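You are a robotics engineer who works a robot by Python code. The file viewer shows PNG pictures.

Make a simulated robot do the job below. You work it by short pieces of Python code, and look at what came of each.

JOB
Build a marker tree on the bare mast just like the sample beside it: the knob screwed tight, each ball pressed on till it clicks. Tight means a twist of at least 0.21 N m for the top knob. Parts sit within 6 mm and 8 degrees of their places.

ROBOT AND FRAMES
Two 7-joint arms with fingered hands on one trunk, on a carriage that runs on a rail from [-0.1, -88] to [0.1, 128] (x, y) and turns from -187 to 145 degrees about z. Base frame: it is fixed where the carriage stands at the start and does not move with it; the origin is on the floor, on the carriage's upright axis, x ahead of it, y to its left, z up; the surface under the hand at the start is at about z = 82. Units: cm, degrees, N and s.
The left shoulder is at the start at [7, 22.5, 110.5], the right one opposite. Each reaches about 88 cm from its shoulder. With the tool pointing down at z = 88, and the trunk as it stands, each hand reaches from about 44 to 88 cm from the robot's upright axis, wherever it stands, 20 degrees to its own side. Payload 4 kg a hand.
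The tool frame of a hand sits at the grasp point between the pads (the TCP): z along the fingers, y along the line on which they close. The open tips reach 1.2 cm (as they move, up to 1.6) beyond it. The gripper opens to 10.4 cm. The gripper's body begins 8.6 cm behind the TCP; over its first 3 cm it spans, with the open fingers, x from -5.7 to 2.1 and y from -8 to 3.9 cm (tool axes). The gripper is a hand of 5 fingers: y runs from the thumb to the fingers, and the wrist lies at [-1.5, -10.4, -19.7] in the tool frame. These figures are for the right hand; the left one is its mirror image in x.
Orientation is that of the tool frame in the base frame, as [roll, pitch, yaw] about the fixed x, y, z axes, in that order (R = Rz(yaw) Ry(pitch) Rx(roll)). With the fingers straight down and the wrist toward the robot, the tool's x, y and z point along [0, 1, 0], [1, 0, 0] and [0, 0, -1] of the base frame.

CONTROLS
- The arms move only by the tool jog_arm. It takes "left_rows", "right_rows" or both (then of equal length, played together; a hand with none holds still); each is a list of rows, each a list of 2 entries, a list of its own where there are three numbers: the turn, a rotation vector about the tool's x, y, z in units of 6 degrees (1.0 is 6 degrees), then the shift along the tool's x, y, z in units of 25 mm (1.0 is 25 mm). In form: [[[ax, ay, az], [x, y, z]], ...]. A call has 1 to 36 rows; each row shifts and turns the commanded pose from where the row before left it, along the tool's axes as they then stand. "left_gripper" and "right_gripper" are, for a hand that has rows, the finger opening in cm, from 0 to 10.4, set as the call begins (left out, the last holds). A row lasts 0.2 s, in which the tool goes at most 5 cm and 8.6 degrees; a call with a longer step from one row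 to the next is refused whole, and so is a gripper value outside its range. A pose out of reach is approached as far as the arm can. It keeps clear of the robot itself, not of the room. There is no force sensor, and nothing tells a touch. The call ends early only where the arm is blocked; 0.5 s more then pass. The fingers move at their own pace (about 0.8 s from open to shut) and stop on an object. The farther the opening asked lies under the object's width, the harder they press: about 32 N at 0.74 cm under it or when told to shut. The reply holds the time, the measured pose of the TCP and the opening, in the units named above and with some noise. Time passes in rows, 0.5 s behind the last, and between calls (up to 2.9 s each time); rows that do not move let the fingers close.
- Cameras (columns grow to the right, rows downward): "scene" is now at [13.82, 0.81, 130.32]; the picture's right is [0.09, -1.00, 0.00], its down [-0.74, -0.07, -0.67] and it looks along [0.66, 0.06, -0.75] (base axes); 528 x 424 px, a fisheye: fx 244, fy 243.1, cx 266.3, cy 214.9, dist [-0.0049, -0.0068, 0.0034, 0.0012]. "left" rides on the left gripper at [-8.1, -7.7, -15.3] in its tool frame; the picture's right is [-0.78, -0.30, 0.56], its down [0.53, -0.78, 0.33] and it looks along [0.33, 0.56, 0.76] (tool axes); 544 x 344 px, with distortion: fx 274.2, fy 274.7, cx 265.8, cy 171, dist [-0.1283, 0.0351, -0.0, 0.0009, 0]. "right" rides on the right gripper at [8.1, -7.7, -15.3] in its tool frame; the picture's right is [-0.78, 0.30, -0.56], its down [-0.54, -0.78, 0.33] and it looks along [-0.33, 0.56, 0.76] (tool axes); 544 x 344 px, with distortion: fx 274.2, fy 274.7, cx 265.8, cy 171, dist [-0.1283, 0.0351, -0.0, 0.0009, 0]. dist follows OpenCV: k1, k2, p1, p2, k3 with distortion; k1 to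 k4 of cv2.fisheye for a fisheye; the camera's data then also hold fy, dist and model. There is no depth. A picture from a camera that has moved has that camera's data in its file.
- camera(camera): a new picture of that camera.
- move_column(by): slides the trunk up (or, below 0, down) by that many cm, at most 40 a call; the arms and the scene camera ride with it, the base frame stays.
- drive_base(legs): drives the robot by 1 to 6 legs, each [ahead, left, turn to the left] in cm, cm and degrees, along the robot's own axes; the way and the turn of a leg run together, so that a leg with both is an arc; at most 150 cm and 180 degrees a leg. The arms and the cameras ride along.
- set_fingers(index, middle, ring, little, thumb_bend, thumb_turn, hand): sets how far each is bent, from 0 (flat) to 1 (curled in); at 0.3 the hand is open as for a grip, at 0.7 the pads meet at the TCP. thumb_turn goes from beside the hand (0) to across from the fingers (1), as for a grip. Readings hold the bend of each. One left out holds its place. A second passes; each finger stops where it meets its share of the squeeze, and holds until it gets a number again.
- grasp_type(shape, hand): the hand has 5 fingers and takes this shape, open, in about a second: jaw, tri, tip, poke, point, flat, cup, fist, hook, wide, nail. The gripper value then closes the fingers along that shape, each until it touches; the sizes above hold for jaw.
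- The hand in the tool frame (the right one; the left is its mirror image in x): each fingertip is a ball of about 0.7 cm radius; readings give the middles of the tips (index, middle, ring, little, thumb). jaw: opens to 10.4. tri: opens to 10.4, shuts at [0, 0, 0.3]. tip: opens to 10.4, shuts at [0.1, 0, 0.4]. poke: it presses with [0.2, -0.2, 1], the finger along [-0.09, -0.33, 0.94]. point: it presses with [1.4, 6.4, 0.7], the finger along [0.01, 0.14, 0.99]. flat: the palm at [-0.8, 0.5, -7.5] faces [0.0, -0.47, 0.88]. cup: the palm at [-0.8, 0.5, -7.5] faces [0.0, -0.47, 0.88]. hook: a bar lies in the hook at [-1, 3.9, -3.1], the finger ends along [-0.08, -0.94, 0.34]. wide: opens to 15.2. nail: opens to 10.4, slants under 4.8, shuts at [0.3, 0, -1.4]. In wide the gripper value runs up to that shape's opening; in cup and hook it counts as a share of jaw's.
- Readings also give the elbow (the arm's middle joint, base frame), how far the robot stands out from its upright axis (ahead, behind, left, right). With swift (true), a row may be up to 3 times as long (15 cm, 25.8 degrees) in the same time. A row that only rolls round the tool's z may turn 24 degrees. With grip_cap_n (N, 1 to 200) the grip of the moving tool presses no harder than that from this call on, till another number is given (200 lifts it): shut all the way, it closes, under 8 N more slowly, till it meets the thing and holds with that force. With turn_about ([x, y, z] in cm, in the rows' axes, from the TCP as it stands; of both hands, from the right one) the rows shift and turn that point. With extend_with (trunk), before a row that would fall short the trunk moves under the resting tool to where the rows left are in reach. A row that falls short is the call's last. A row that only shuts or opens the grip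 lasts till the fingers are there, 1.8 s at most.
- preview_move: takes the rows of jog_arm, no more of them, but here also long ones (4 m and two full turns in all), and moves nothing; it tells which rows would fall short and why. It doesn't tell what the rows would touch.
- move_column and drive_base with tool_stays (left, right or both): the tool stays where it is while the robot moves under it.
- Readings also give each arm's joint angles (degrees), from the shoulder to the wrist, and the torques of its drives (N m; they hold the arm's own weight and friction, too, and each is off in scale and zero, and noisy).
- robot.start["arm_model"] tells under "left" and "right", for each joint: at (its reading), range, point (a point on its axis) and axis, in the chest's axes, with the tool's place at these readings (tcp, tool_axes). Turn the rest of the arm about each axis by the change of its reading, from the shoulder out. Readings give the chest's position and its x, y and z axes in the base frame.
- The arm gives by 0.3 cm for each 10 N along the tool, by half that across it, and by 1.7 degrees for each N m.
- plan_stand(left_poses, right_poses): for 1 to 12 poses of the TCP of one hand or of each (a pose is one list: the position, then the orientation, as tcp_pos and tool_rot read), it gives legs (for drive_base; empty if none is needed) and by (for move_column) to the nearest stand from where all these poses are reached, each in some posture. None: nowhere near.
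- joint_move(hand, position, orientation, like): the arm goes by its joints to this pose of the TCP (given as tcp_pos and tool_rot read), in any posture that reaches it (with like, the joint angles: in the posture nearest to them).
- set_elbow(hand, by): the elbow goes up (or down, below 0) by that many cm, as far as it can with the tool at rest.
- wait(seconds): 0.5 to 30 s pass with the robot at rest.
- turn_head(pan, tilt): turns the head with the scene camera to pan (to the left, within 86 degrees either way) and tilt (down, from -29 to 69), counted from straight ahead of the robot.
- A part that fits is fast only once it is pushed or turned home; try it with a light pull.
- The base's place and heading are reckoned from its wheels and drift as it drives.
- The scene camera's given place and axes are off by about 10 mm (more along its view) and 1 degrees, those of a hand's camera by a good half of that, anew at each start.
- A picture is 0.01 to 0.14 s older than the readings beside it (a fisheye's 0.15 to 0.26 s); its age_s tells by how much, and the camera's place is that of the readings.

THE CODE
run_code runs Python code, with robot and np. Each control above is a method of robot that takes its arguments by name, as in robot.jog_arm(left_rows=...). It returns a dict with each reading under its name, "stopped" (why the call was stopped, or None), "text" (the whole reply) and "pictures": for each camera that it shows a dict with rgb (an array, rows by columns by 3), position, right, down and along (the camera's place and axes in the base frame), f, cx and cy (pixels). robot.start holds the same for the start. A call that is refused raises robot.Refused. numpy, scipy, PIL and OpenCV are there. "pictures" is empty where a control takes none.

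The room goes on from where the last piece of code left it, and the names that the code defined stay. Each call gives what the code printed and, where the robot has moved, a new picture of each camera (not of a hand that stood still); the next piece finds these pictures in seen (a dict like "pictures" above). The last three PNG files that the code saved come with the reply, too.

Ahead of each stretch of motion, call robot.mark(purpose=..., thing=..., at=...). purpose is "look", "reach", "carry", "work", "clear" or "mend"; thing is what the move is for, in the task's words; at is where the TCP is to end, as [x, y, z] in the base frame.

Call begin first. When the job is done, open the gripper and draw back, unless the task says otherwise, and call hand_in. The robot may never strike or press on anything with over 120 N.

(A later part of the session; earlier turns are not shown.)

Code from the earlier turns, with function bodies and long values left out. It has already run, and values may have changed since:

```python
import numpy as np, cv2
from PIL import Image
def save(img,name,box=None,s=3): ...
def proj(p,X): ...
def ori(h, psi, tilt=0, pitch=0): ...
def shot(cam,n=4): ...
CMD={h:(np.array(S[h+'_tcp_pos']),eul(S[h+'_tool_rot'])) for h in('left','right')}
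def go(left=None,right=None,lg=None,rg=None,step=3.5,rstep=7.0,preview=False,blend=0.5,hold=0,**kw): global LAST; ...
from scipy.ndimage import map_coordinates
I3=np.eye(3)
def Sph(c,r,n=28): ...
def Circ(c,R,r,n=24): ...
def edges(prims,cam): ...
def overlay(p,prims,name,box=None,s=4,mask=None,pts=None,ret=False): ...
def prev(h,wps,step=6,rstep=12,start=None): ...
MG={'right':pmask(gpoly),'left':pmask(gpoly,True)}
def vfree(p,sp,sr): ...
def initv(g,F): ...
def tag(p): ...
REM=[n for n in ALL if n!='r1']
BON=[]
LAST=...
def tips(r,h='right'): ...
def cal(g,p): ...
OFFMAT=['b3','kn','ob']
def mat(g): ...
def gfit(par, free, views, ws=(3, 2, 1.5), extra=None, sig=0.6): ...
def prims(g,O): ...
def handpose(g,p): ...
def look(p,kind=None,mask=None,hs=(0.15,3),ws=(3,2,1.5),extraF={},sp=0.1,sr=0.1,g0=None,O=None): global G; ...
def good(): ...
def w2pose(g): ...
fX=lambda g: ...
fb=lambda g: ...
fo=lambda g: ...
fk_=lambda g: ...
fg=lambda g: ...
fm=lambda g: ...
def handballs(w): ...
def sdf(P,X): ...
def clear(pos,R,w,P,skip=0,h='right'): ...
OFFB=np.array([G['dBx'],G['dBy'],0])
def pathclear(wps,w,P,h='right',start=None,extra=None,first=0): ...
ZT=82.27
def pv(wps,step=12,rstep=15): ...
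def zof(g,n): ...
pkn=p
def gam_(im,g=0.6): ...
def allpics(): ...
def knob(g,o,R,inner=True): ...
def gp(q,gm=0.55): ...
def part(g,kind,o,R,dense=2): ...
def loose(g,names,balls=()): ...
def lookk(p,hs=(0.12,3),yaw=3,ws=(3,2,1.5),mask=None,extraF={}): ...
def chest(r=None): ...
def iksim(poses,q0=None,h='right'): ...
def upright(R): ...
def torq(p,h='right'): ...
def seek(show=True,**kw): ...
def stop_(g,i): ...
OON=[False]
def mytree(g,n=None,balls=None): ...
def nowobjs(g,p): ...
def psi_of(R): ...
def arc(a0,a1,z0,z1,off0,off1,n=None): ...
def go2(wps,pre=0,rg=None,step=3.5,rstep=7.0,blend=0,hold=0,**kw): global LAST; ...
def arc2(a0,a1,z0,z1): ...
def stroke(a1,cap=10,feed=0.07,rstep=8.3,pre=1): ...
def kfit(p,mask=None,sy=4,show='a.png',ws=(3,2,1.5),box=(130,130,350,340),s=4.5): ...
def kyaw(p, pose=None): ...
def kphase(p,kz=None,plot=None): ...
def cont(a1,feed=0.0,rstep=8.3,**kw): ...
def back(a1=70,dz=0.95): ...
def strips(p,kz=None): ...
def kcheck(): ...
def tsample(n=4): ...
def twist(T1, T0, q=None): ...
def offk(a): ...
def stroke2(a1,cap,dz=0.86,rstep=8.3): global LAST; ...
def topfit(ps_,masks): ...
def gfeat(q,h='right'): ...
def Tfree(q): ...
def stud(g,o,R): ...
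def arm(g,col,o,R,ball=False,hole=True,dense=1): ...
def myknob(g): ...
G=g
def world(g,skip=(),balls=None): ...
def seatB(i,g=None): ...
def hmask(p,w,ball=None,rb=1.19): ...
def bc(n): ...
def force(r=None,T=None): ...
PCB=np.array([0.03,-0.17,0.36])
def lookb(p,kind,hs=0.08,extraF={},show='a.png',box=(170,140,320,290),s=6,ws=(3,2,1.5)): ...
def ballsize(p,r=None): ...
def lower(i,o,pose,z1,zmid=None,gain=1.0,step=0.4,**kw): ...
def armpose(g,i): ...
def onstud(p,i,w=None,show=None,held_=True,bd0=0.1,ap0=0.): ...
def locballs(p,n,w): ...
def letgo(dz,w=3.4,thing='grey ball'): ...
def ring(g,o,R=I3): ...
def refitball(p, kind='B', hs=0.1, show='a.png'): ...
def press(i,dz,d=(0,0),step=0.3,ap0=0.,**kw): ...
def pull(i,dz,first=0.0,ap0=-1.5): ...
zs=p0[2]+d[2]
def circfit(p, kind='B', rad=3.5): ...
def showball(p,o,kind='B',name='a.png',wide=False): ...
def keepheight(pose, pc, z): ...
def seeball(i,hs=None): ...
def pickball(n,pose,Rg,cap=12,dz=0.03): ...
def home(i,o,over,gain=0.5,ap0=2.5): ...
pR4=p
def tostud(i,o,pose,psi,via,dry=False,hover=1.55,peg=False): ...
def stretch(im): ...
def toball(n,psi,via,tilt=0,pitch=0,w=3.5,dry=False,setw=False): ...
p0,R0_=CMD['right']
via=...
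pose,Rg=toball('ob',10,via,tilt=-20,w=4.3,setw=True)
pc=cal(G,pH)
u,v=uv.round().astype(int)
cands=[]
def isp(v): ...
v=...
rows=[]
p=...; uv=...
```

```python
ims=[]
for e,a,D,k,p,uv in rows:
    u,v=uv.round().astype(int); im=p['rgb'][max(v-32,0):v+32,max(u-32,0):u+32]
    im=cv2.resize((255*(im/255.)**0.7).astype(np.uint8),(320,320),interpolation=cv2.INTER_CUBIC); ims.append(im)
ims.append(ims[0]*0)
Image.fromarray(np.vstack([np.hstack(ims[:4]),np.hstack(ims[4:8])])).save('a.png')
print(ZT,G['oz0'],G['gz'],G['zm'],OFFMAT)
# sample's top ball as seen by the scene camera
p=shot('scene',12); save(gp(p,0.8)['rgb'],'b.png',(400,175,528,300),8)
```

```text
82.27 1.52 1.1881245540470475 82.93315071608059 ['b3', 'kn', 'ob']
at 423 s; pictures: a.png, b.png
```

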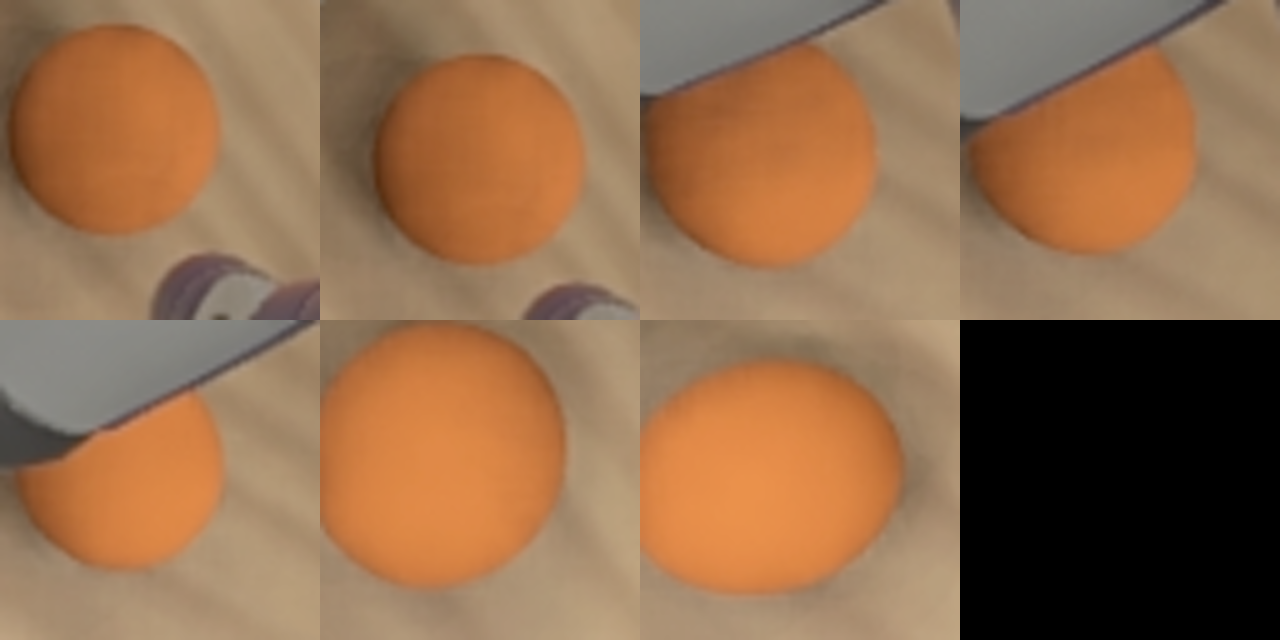

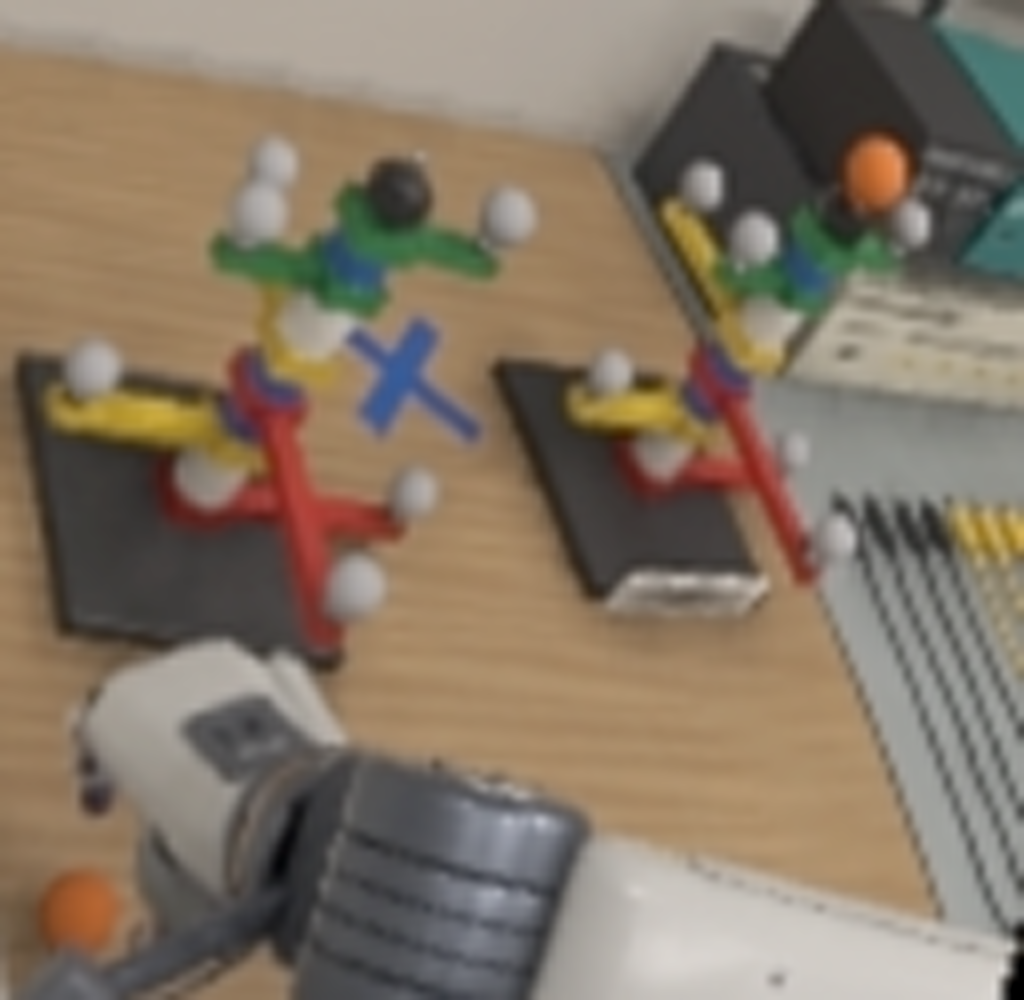

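```python
for p in (pH,pkn,pR4): print(p.get('id'),p['position'])
g=dict(G); F={'obx':(G['obx'],0.3),'oby':(G['oby'],0.3),'oz0':(1.55,0.3),'orr':(1.585,0.015)}
Ob=[lambda g:loose(g,['ob']),mat]
V=[(pH,Ob+[mytree,myknob],hmask(pH,4.3))]
F.update(vfree(pH,0.07,0.08))
g1=gfit(dict(g),F,V,(3,2,1.5,1.2)); print({k:(round(g1[k],3),round(g1['_sd'][k],3)) for k in ['obx','oby','oz0','orr']},g1['_med'])
for p in (pkn,pR4):
    tag(p); f=vfree(p,0.08,0.1); initv(g,f); F.update(f); V.append((p,Ob,MG['right']))
g2=gfit(dict(g),F,V,(4,3,2,1.5,1.2)); print({k:(round(g2[k],3),round(g2['_sd'][k],3)) for k in ['obx','oby','oz0','orr']},g2['_med'])
```

```text
p177_ [31.48  3.1  98.32]
p78_ [ 37.1   -3.95 101.53]
p154_ [ 40.03  -8.75 107.52]
{'obx': (41.038, np.float64(0.091)), 'oby': (-8.228, np.float64(0.103)), 'oz0': (1.643, np.float64(0.136)), 'orr': (1.59, np.float64(0.013))} [0.32]
{'obx': (41.034, np.float64(0.02)), 'oby': (-8.238, np.float64(0.017)), 'oz0': (1.644, np.float64(0.04)), 'orr': (1.581, np.float64(0.007))} [0.33, 0.11, 0.28]
at 423 s; pictures: none, as the robot has not moved
```

```python
G['obx'],G['oby'],G['oz0']=41.035,-8.236,1.645
_,_,pose,out=look(pH,None,hmask(pH,4.3),ws=(3,2,1.5),sp=0.07,sr=0.08)
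print(pose[0],tips(LAST))
o,pose=pickball('ob',pose,Rg)
print(o,pose[0],LAST['right_opening'])
```

```text
corr [-0.05 -0.19  0.24] [0.36]
[41.26 -8.38 86.94] [[0.0, 2.91, 0.39], [-0.03, -2.98, 0.34]]
right t 424.0 tcp [41.07 -8.08 84.31] err [ 0.14 -0.17  0.12] rot err [-0.05 -0.1   0.15] open 4.45 q [73.6, 82.1, -115.8, 128.6, 9.8, -55.1, 66.2]
right t 425.8 tcp [41.07 -8.1  84.35] err [ 0.14 -0.19  0.16] rot err [-0.05 -0.1   0.15] open 2.56 q [73.7, 82.1, -115.8, 128.6, 9.8, -55.1, 66.2]
[[-0.04, 1.79, 0.36], [-0.08, -2.16, 0.3]]
corr [-0.04 -0.02  0.17] [0.37]
expected in hand [0.08 0.03 0.42]
shift px [ 1.  -0.8] in hand [ 0.05 -0.09  0.37]
in hand [ 0.02 -0.06  0.42] tips [-0.06 -0.19  0.33] ball moved [-0.08 -0.06  0.02]
[40.95 -8.3  83.93] [40.99 -8.17 84.34] 2.56
at 426 s; pictures: scene, right, a.png
```

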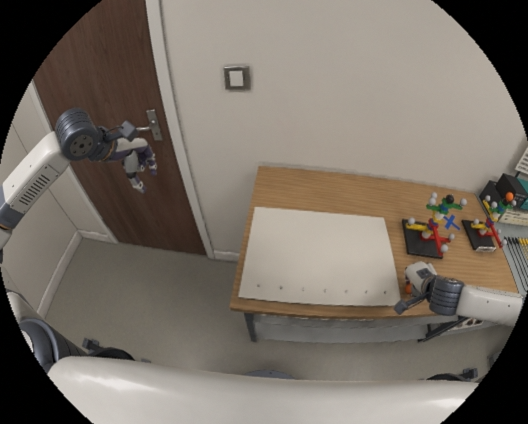

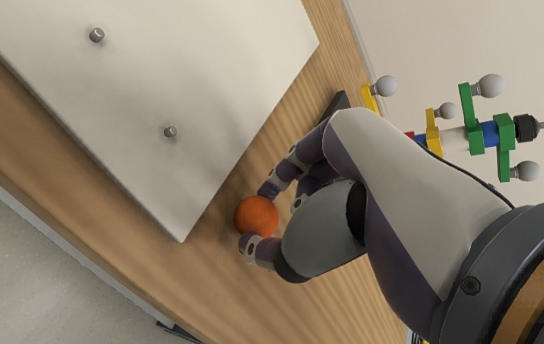

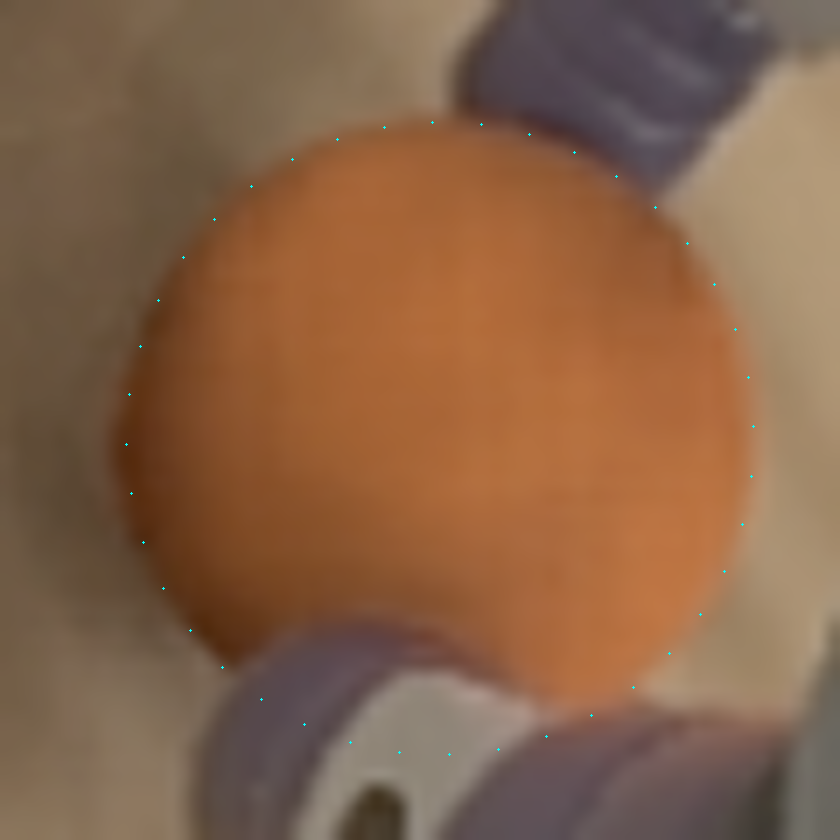

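```python
def orangefit(p,show=None):
    pc=cal(G,p); pose=handpose(G,p); o=pose[0]+pose[1]@G['_ho']; c=proj(pc,o)[0]; img=p['rgb'].astype(np.float32)
    X,T=edges([Sph(o,G['orr'],120)],pc['position']); uv=proj(pc,X); n=uv-c; n/=np.linalg.norm(n,axis=1)[:,None]
    s=np.arange(-4,4.01,0.1); q=uv[:,None]+s[None,:,None]*n[:,None]; I=np.stack([map_coordinates(img[...,k],[q[...,1],q[...,0]],order=1) for k in range(3)],-1)
    din=I[:,10:20].mean(1); dout=I[:,60:70].mean(1); dv=din-dout; t=((I-dout[:,None])*dv[:,None]).sum(-1)/(dv**2).sum(-1)[:,None]
    off=-2+np.clip(t[:,20:61],-.2,1.2).mean(1)*4
    return np.degrees(np.arctan2(n[:,1],n[:,0])),off,np.linalg.norm(dv,axis=1),uv,n
a,off,ct,uv,n=orangefit(pL); i=np.argsort(a); print(np.c_[a,off,ct][i][::3].round(1).tolist())
a,off,ct,uv,n=None,None,None,None,None
viaf=lambda tp,tR:[(np.array([44.5,-10.5,98.0]),tR,4.8),(np.array([52.0,-15.0,108.3]),tR,4.2),(tp+[-1.5,0.6,1.6],tR,3.0)]
tostud('o',o,pose,10,viaf,dry=True,hover=1.6)
```

```text
[[-178.5, 1.7, 21.5], [-169.4, 0.8, 20.1], [-160.3, 0.6, 21.3], [-151.3, -0.5, 23.4], [-142.2, -0.8, 36.3], [-133.2, -0.5, 41.0], [-124.2, -0.3, 35.5], [-115.3, -0.1, 39.5], [-106.3, -0.1, 40.6], [-97.4, 0.0, 38.9], [-88.5, -0.2, 44.5], [-79.6, -0.2, 75.2], [-70.7, -0.4, 72.7], [-61.7, -0.3, 70.4], [-52.8, -0.2, 63.0], [-43.9, 0.5, 75.6], [-34.9, 0.2, 70.5], [-25.9, 0.1, 59.6], [-16.8, 0.1, 54.3], [-7.8, -0.0, 48.7], [1.3, -0.0, 48.6], [10.4, -0.1, 53.2], [19.4, 0.1, 57.4], [28.5, 0.1, 50.9], [37.6, -0.0, 51.2], [46.6, -0.1, 57.6], [55.6, 0.6, 72.9], [64.6, -0.0, 74.3], [73.6, -0.3, 93.2], [82.5, 0.9, 83.1], [91.5, 0.1, 1.4], [100.4, 1.7, 49.0], [109.4, -0.0, 45.3], [118.3, 0.4, 2.7], [127.3, -1.1, 5.2], [136.3, 0.1, 56.9], [145.3, 0.4, 33.8], [154.3, 0.6, 21.4], [163.3, 0.9, 18.1], [172.4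, 1.4, 18.9]]
12 rows: held 0.5, held 2.5, held 5.7, held 6.7, held 6.5, held 6.9, index 8.1, index 6.4, index 4.7, held 2.9, held 1.7, held 0.8
12 every row is in reach
right fingertips at the last pose, as now bent (base frame): [[62.6, -18.7, 105.2], [60.3, -18.0, 110.9], [60.2, -19.3, 112.2], [60.2, -20.0, 113.1], [58.8, -19.4, 105.3]]
at 426 s; pictures: scene
```

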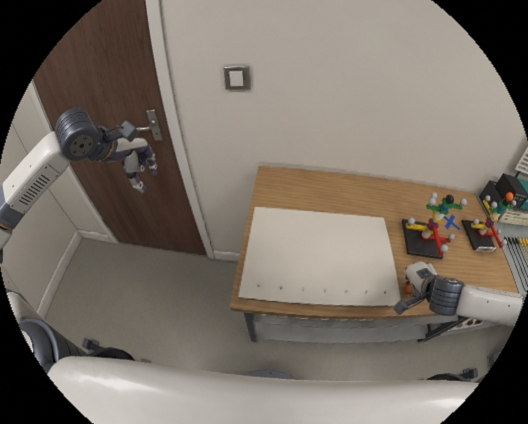

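```python
pc=cal(G,pL); dn=proj(pc,o-[0,0,1])[0]-proj(pc,o)[0]; print('down at',np.degrees(np.arctan2(dn[1],dn[0])))
o,pose=tostud('o',o,pose,10,viaf,hover=1.6)
pc=cal(G,pL); uv=proj(pc,o)[0]
overlay(gp(pc,0.7),prims(G,nowobjs(G,pL))+part(G,'o',o,I3)+[Circ(o-[0,0,1.65],I3,0.62,40)],'b.png',(uv[0]-75,uv[1]-40,uv[0]+30,uv[1]+45),10)
u,v=uv.round().astype(int); save(gp(pc,0.7)['rgb'],'c.png',(u-75,v-40,u+30,v+45),10)
```

```text
down at 177.3505379564315
right t 428.8 tcp [ 60.97 -18.82 107.7 ] err [ 0.19 -0.1  -0.09] rot err [-0.06 -0.1   0.25] open 2.65 q [100.6, 72.4, -96.7, 92.5, 68.0, -59.9, 9.4]
part [ 61.   -19.16 107.28] [ 0.18  0.11 -0.13] off mast [ 0.2  -0.05] slip [ 0.    0.01 -0.    0.    0.    0.  ] corr [ 0.14 -0.06 -0.  ] [0.32]
ball in hand [ 0.03 -0.06  0.42] tips [[-0.02, 1.87, 0.36], [-0.01, -1.96, 0.2]] F [ 0.82 -0.21 -0.89]
shift px [-0.  -0.3] in hand [ 0.04 -0.04  0.41]
off seat [ 0.21 -0.04  1.35] hand-cmd [ 0.26 -0.32 -0.1 ] {}
at 429 s; pictures: scene, right, a.png, b.png, c.png
```

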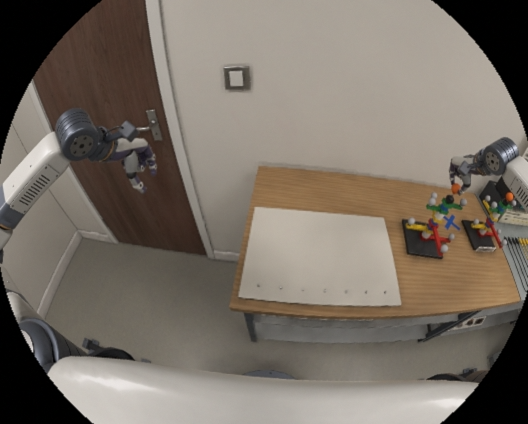

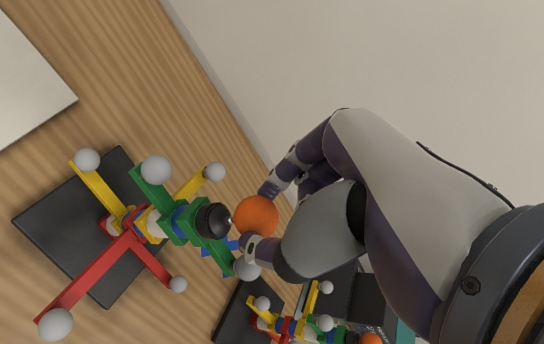

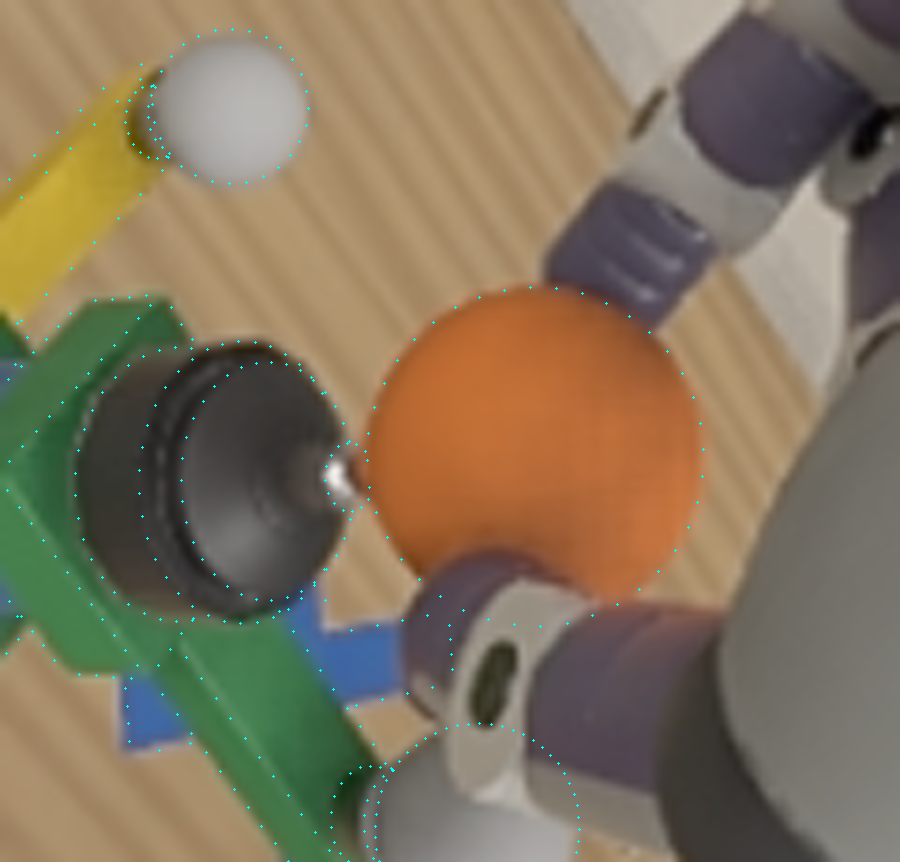

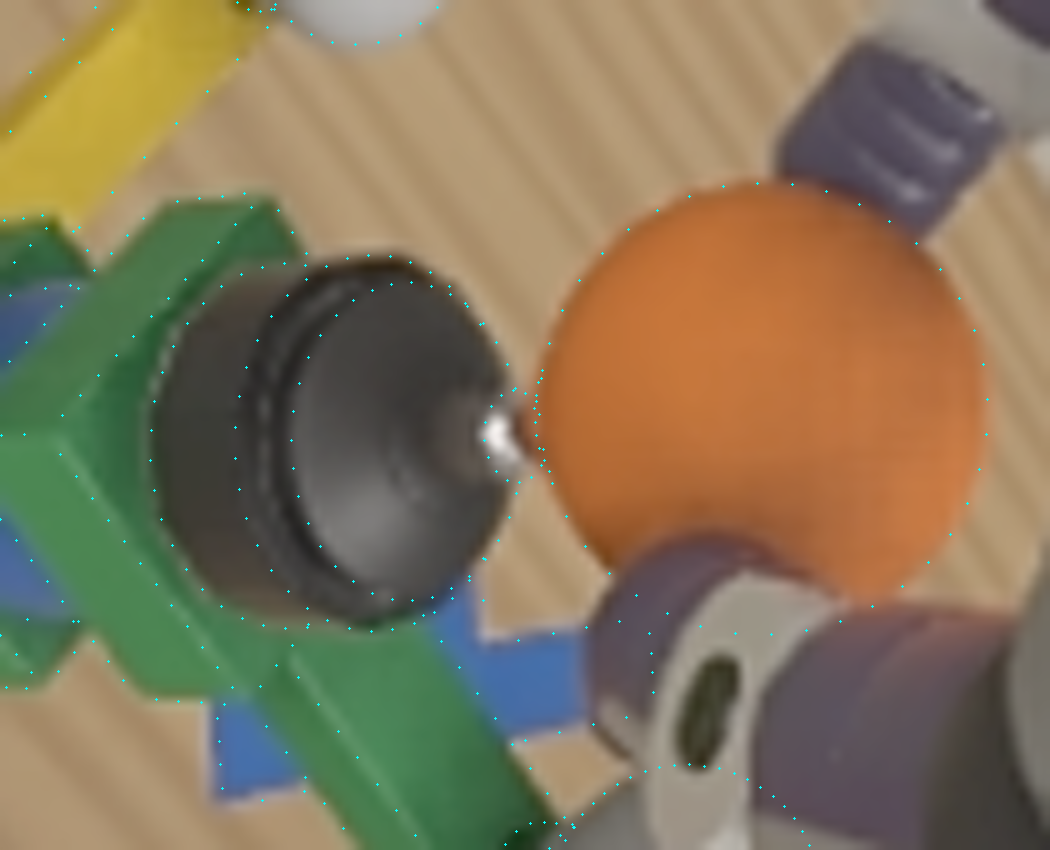

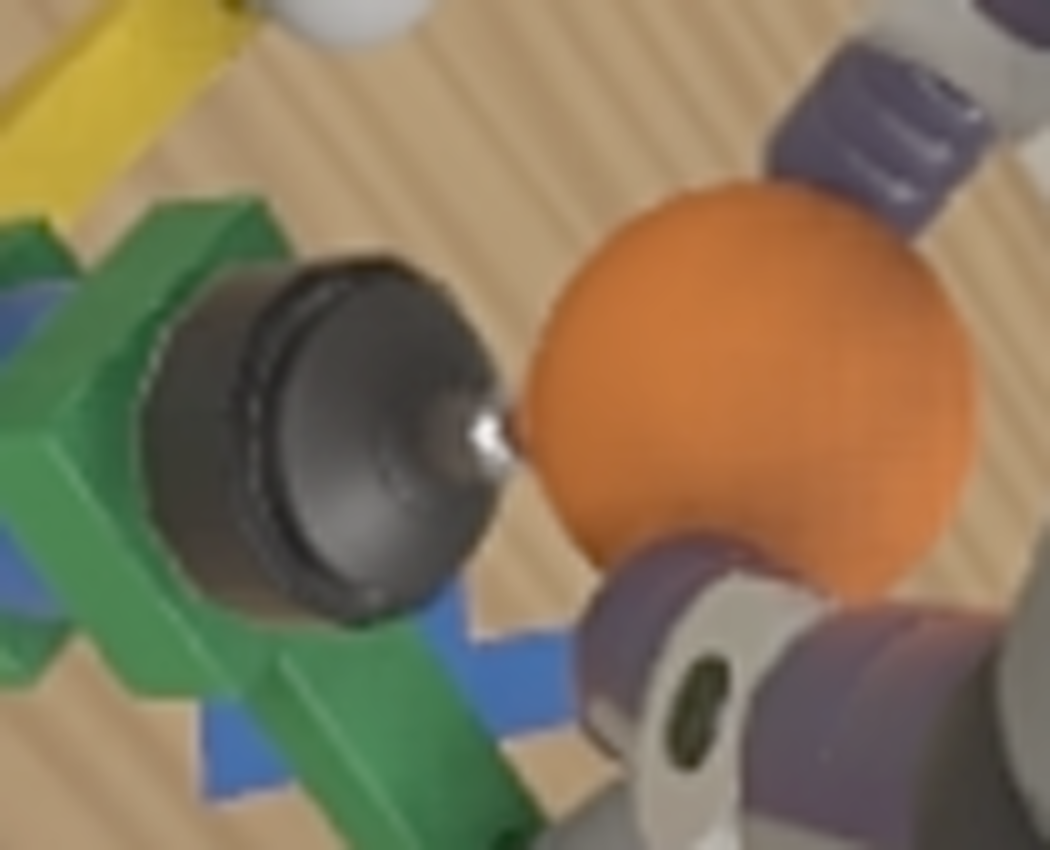

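```python
o,pose=lower('o',o,pose,0.5,zmid=1.15)
pc=cal(G,pL); uv=proj(pc,o)[0]
u,v=uv.round().astype(int); save(gp(pc,0.7)['rgb'],'c.png',(u-75,v-40,u+30,v+45),10)
```

```text
right t 430.2 tcp [ 60.71 -18.96 106.9 ] err [ 0.14 -0.28 -0.04] rot err [-0.04 -0.19  0.39] open 2.63 q [99.7, 73.0, -96.8, 93.4, 67.1, -59.0, 10.2]
part [ 60.8  -19.1  106.49] [ 0.15 -0.02 -0.1 ] off mast [-0.01  0.01] slip [0. 0. 0. 0. 0. 0.] corr [ 0.07 -0.12 -0.02] [0.33]
ball in hand [ 0.04 -0.03  0.41] tips [[-0.02, 1.87, 0.36], [-0.01, -1.96, 0.2]] F [-1.78 -0.11 -0.36]
shift px [ 0.1 -0.3] in hand [ 0.05 -0.01  0.4 ]
off seat [0.01 0.02 0.56] hand-cmd [ 0.25 -0.32 -0.04] {}
at 430 s; pictures: scene, right, a.png, c.png
```

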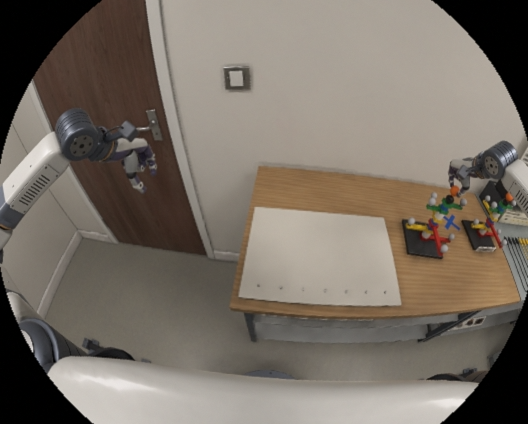

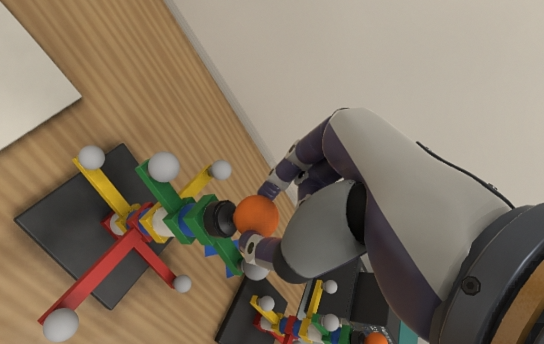

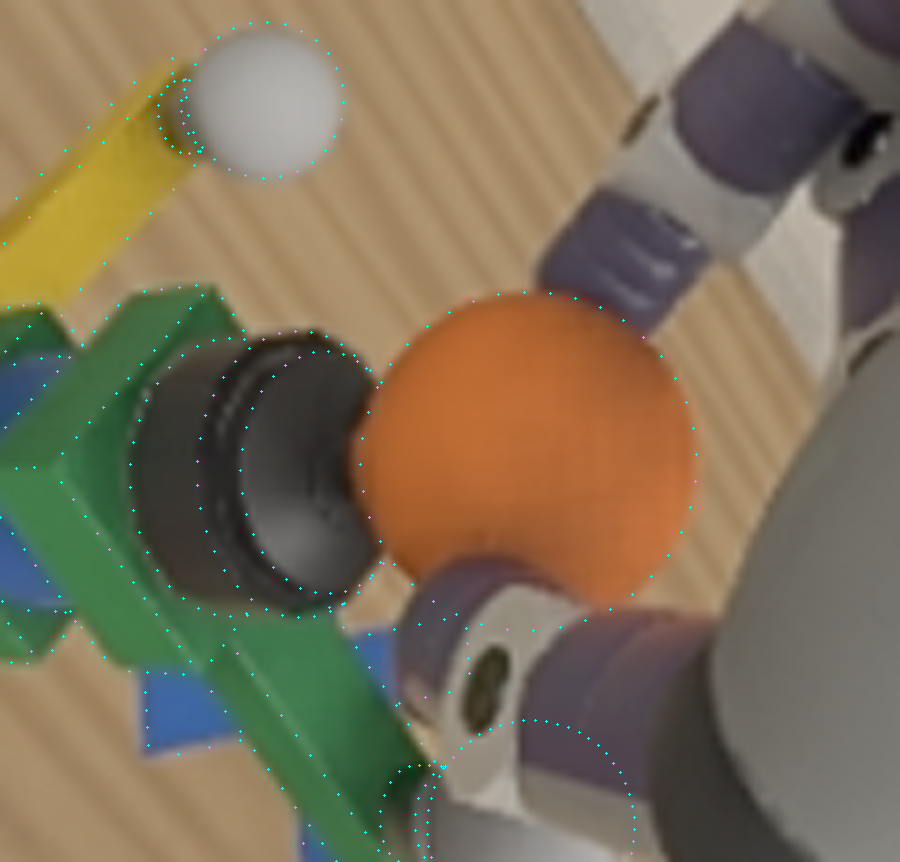

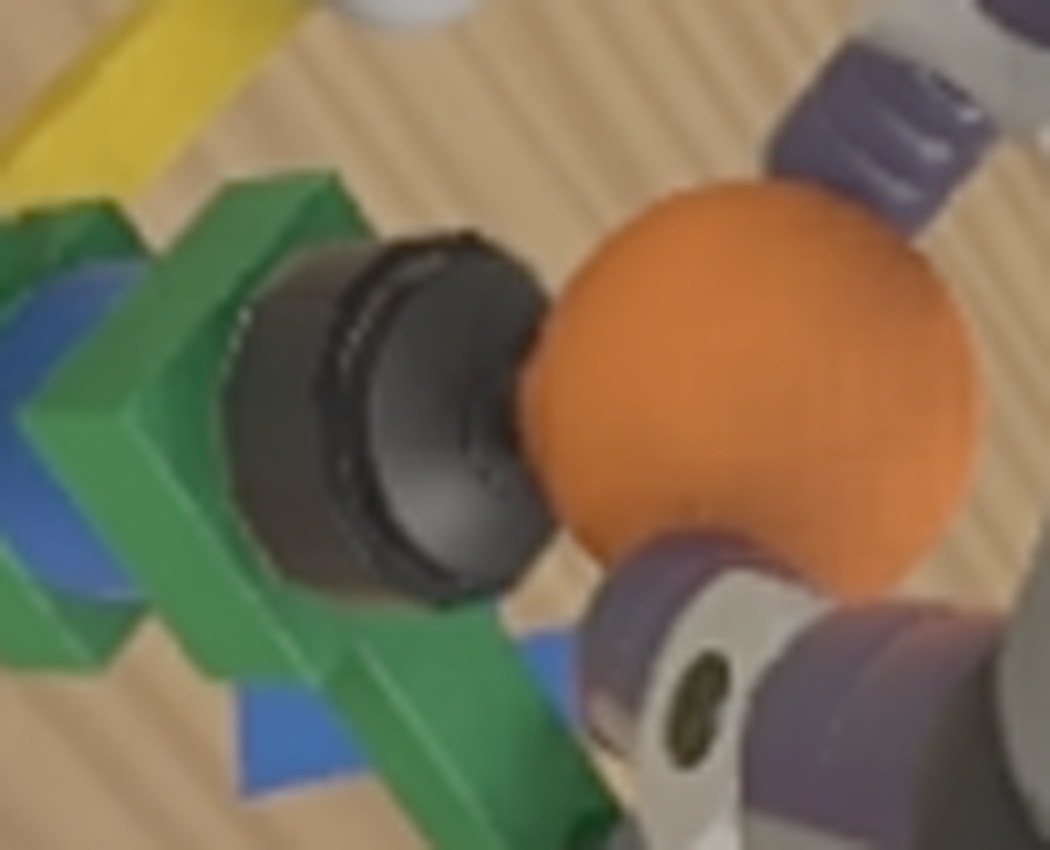

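```python
bd,ap,F=home('o',o,0.9,gain=0.5)
print(zs,CMD['right'][0])
```

```text
right t 431.4 tcp [ 60.51 -18.71 106.06] err [-0.05 -0.02  0.59] rot err [ 0.04 -0.65  0.16] open 2.64 q [98.4, 73.1, -96.9, 93.6, 65.9, -57.5, 11.3]
ball above its seat -0.11 (+-0.02)  [0.29]
F [-2.42  0.7  -8.55] [[-0.02, 1.87, 0.36], [-0.11, -1.94, 0.2]]
106.37068851928298 [ 60.56 -18.69 105.47]
at 431 s; pictures: scene, right, a.png
```

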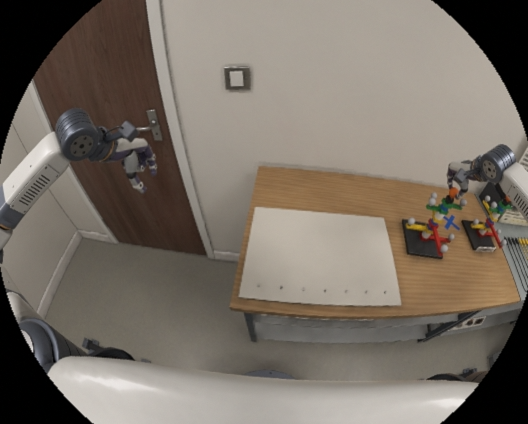

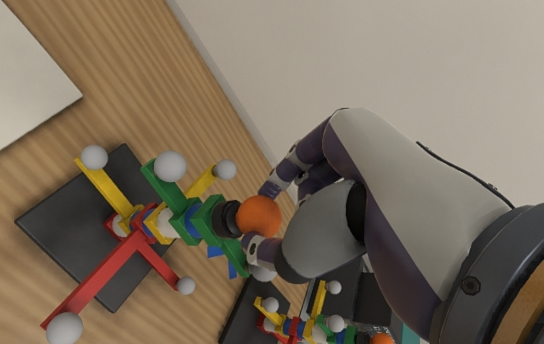

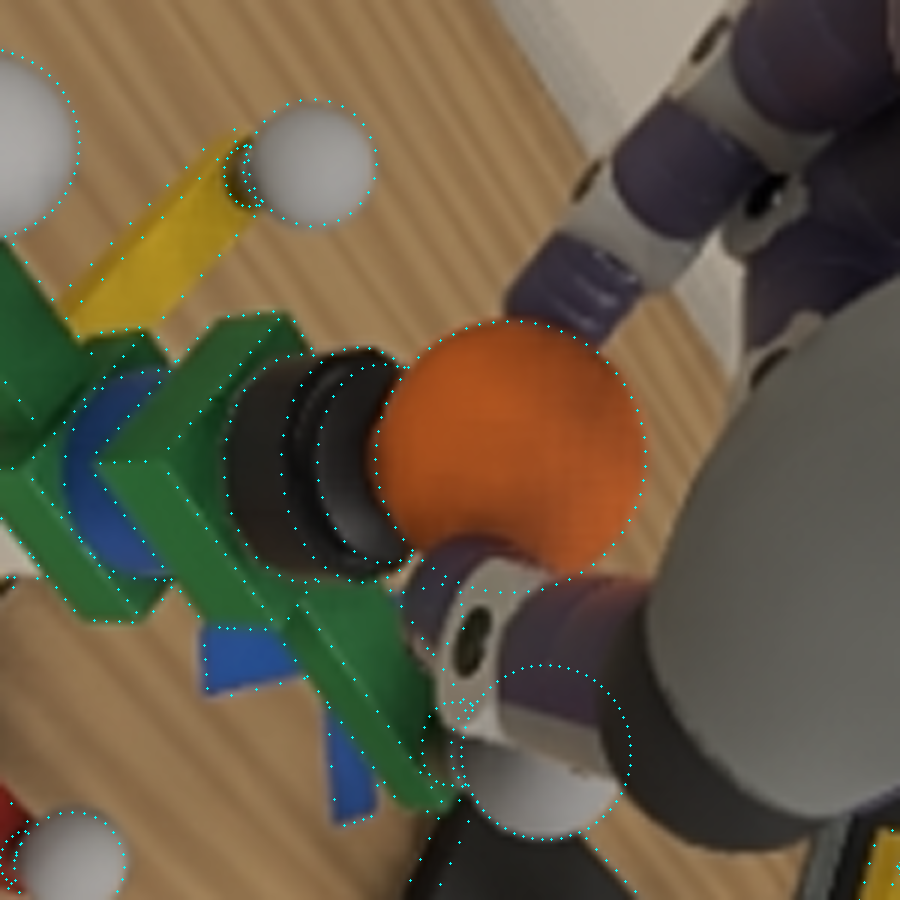

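```python
pPress=pL
bd2,ap,F=pull('o',zs+0.1-CMD['right'][0][2])
print(CMD['right'][0])
```

```text
right t 432.3 tcp [ 60.66 -18.91 106.22] err [ 0.1  -0.22 -0.25] rot err [-0.06 -0.1   0.25] open 2.66 q [98.7, 73.0, -96.6, 93.4, 66.6, -58.4, 10.5]
ball above its seat -0.10 (+-0.02)  [0.3]
F [-1.22 -0.25  1.58] tips [[-0.02, 1.87, 0.36], [0.05, -1.96, 0.17]]
[ 60.56 -18.69 106.47]
at 432 s; pictures: scene, a.png
```

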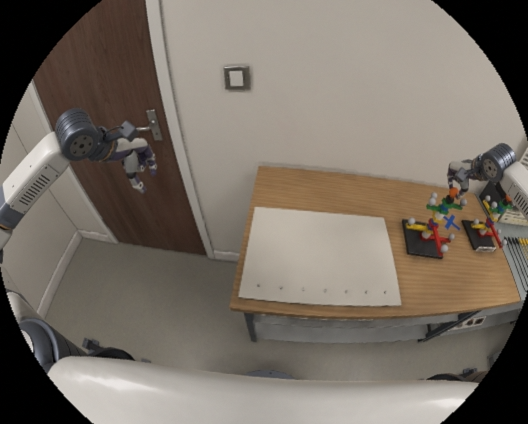

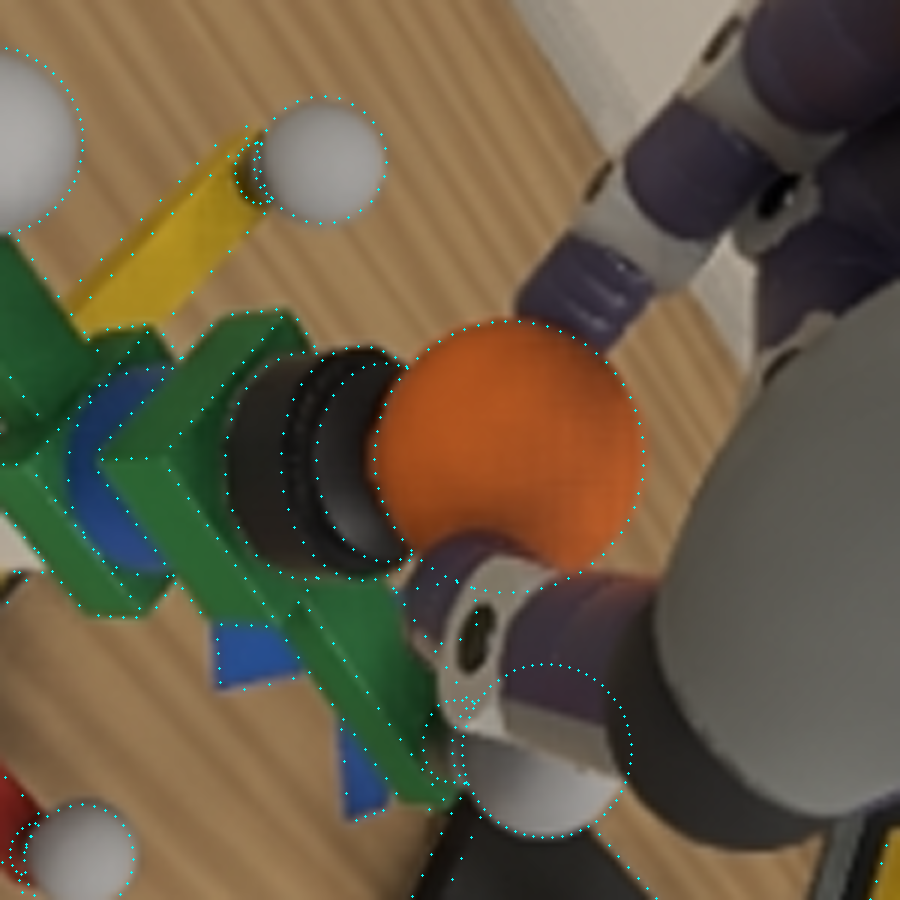

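```python
OON[0]=True
p0,R0_=CMD['right']
pts=np.array([seatB(i) for i in BON]+[seatB('o'),[G['mx'],G['my'],84]])
def vis(P,R):
    q=dict(pL); cam=P+R@np.array([8.1,-7.7,-15.3]); q['position']=cam
    for k,v in(('right',[-0.78,0.30,-0.56]),('down',[-0.54,-0.78,0.33]),('along',[-0.33,0.56,0.76])): q[k]=R@np.array(v)
    uv=proj(q,pts); m=hmask(pL,4.3)
    return [('%d,%d'%tuple(u)+('' if (5<u[0]<539 and 5<u[1]<339 and not m[int(u[1]),int(u[0])]) else '!')) for u in uv]
for P,R in [([48,-24,117],R0_),([47,-26,113],R0_),([46,-28,112],ori('right',15,-20)),([47,-24,113],ori('right',5,-20)),([46,-27,113],ori('right',10,-25))]:
    print(P,vis(np.array(P,float),R))
wps=[(p0+[0,0,3.8],R0_,2.2),(np.array([55,-21,113.0]),R0_,3.8),(np.array([47,-26,114.0]),R0_,3.5)]
pathclear(wps,4.3,world(G)); prev('right',wps,step=9,rstep=14); print(G['sx'],G['sy'])
```

```text
[48, -24, 117] ['173,195', '113,84', '89,178', '203,101', '161,79', '220,151', '213,107', '126,143']
[47, -26, 113] ['182,181', '121,58', '96,154', '217,79', '175,48', '238,127', '232,76', '133,125']
[46, -28, 112] ['185,174', '135,44', '101,130', '227,73', '189,33', '246,114', '244,61', '141,114']
[47, -24, 113] ['187,183', '118,67', '104,170', '215,81', '175,57', '242,133', '234,85', '134,131']
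[46, -27, 113] ['171,164', '115,32', '86,129', '212,62', '175,25', '234,110', '232,58', '123,104']
8 rows: index 0.7, index 1.1, index 1.8, index 2.8, index 4.5, index 6.7, index 9.1, index 11.2
8 every row is in reach
right fingertips at the last pose, as now bent (base frame): [[49.0, -26.0, 113.6], [46.7, -25.1, 119.9], [46.7, -26.4, 121.0], [46.8, -27.4, 121.8], [45.1, -26.6, 113.8]]
64.46890652851692 -52.28447245348852
at 432 s; pictures: scene
```

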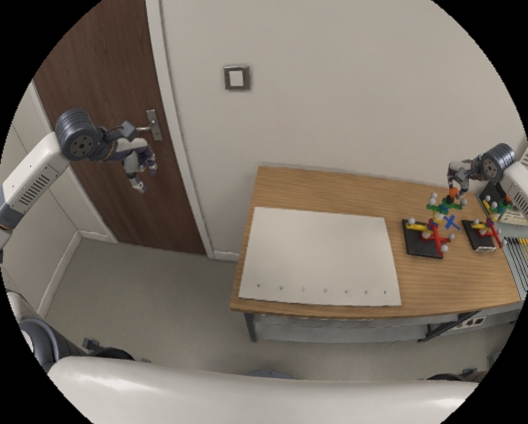

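```python
p0,R0_=CMD['right']; Pend=np.array([45.,-23.,113.5])
robot.mark(purpose='clear',thing='orange ball',at=Pend.tolist())
r=go(right=[(p0-[0,0,0.15],R0_)],rg=4.8,hold=1)
print(tips(r))
if r['right_opening']>4.2:
    r=go(right=[(p0+[0,0,3.8],R0_,2.2),(np.array([55,-20.5,112.8]),R0_,3.8),(Pend,R0_,3.8)])
pF=tag(shot('right',16))
save(gp(pF,0.75)['rgb'],'a.png',(80,20,330,260),4)
pS=shot('scene',16); save(gp(pS,0.8)['rgb'],'b.png',(395,170,528,300),8)
```

```text
right t 433.2 tcp [ 60.62 -18.93 106.25] err [ 0.06 -0.24 -0.07] rot err [-0.06 -0.1   0.15] open 4.59 q [98.6, 73.0, -96.6, 93.4, 66.5, -58.4, 10.6]
[[-0.04, 3.11, 0.29], [-0.03, -3.05, 0.31]]
right t 435.4 tcp [ 44.98 -23.21 113.57] err [-0.02 -0.21  0.07] rot err [-0.04 -0.19  0.29] open 4.82 q [106.1, 97.8, -85.7, 113.7, 75.5, -73.3, -0.5]
at 435 s; pictures: scene, right, a.png, b.png
```

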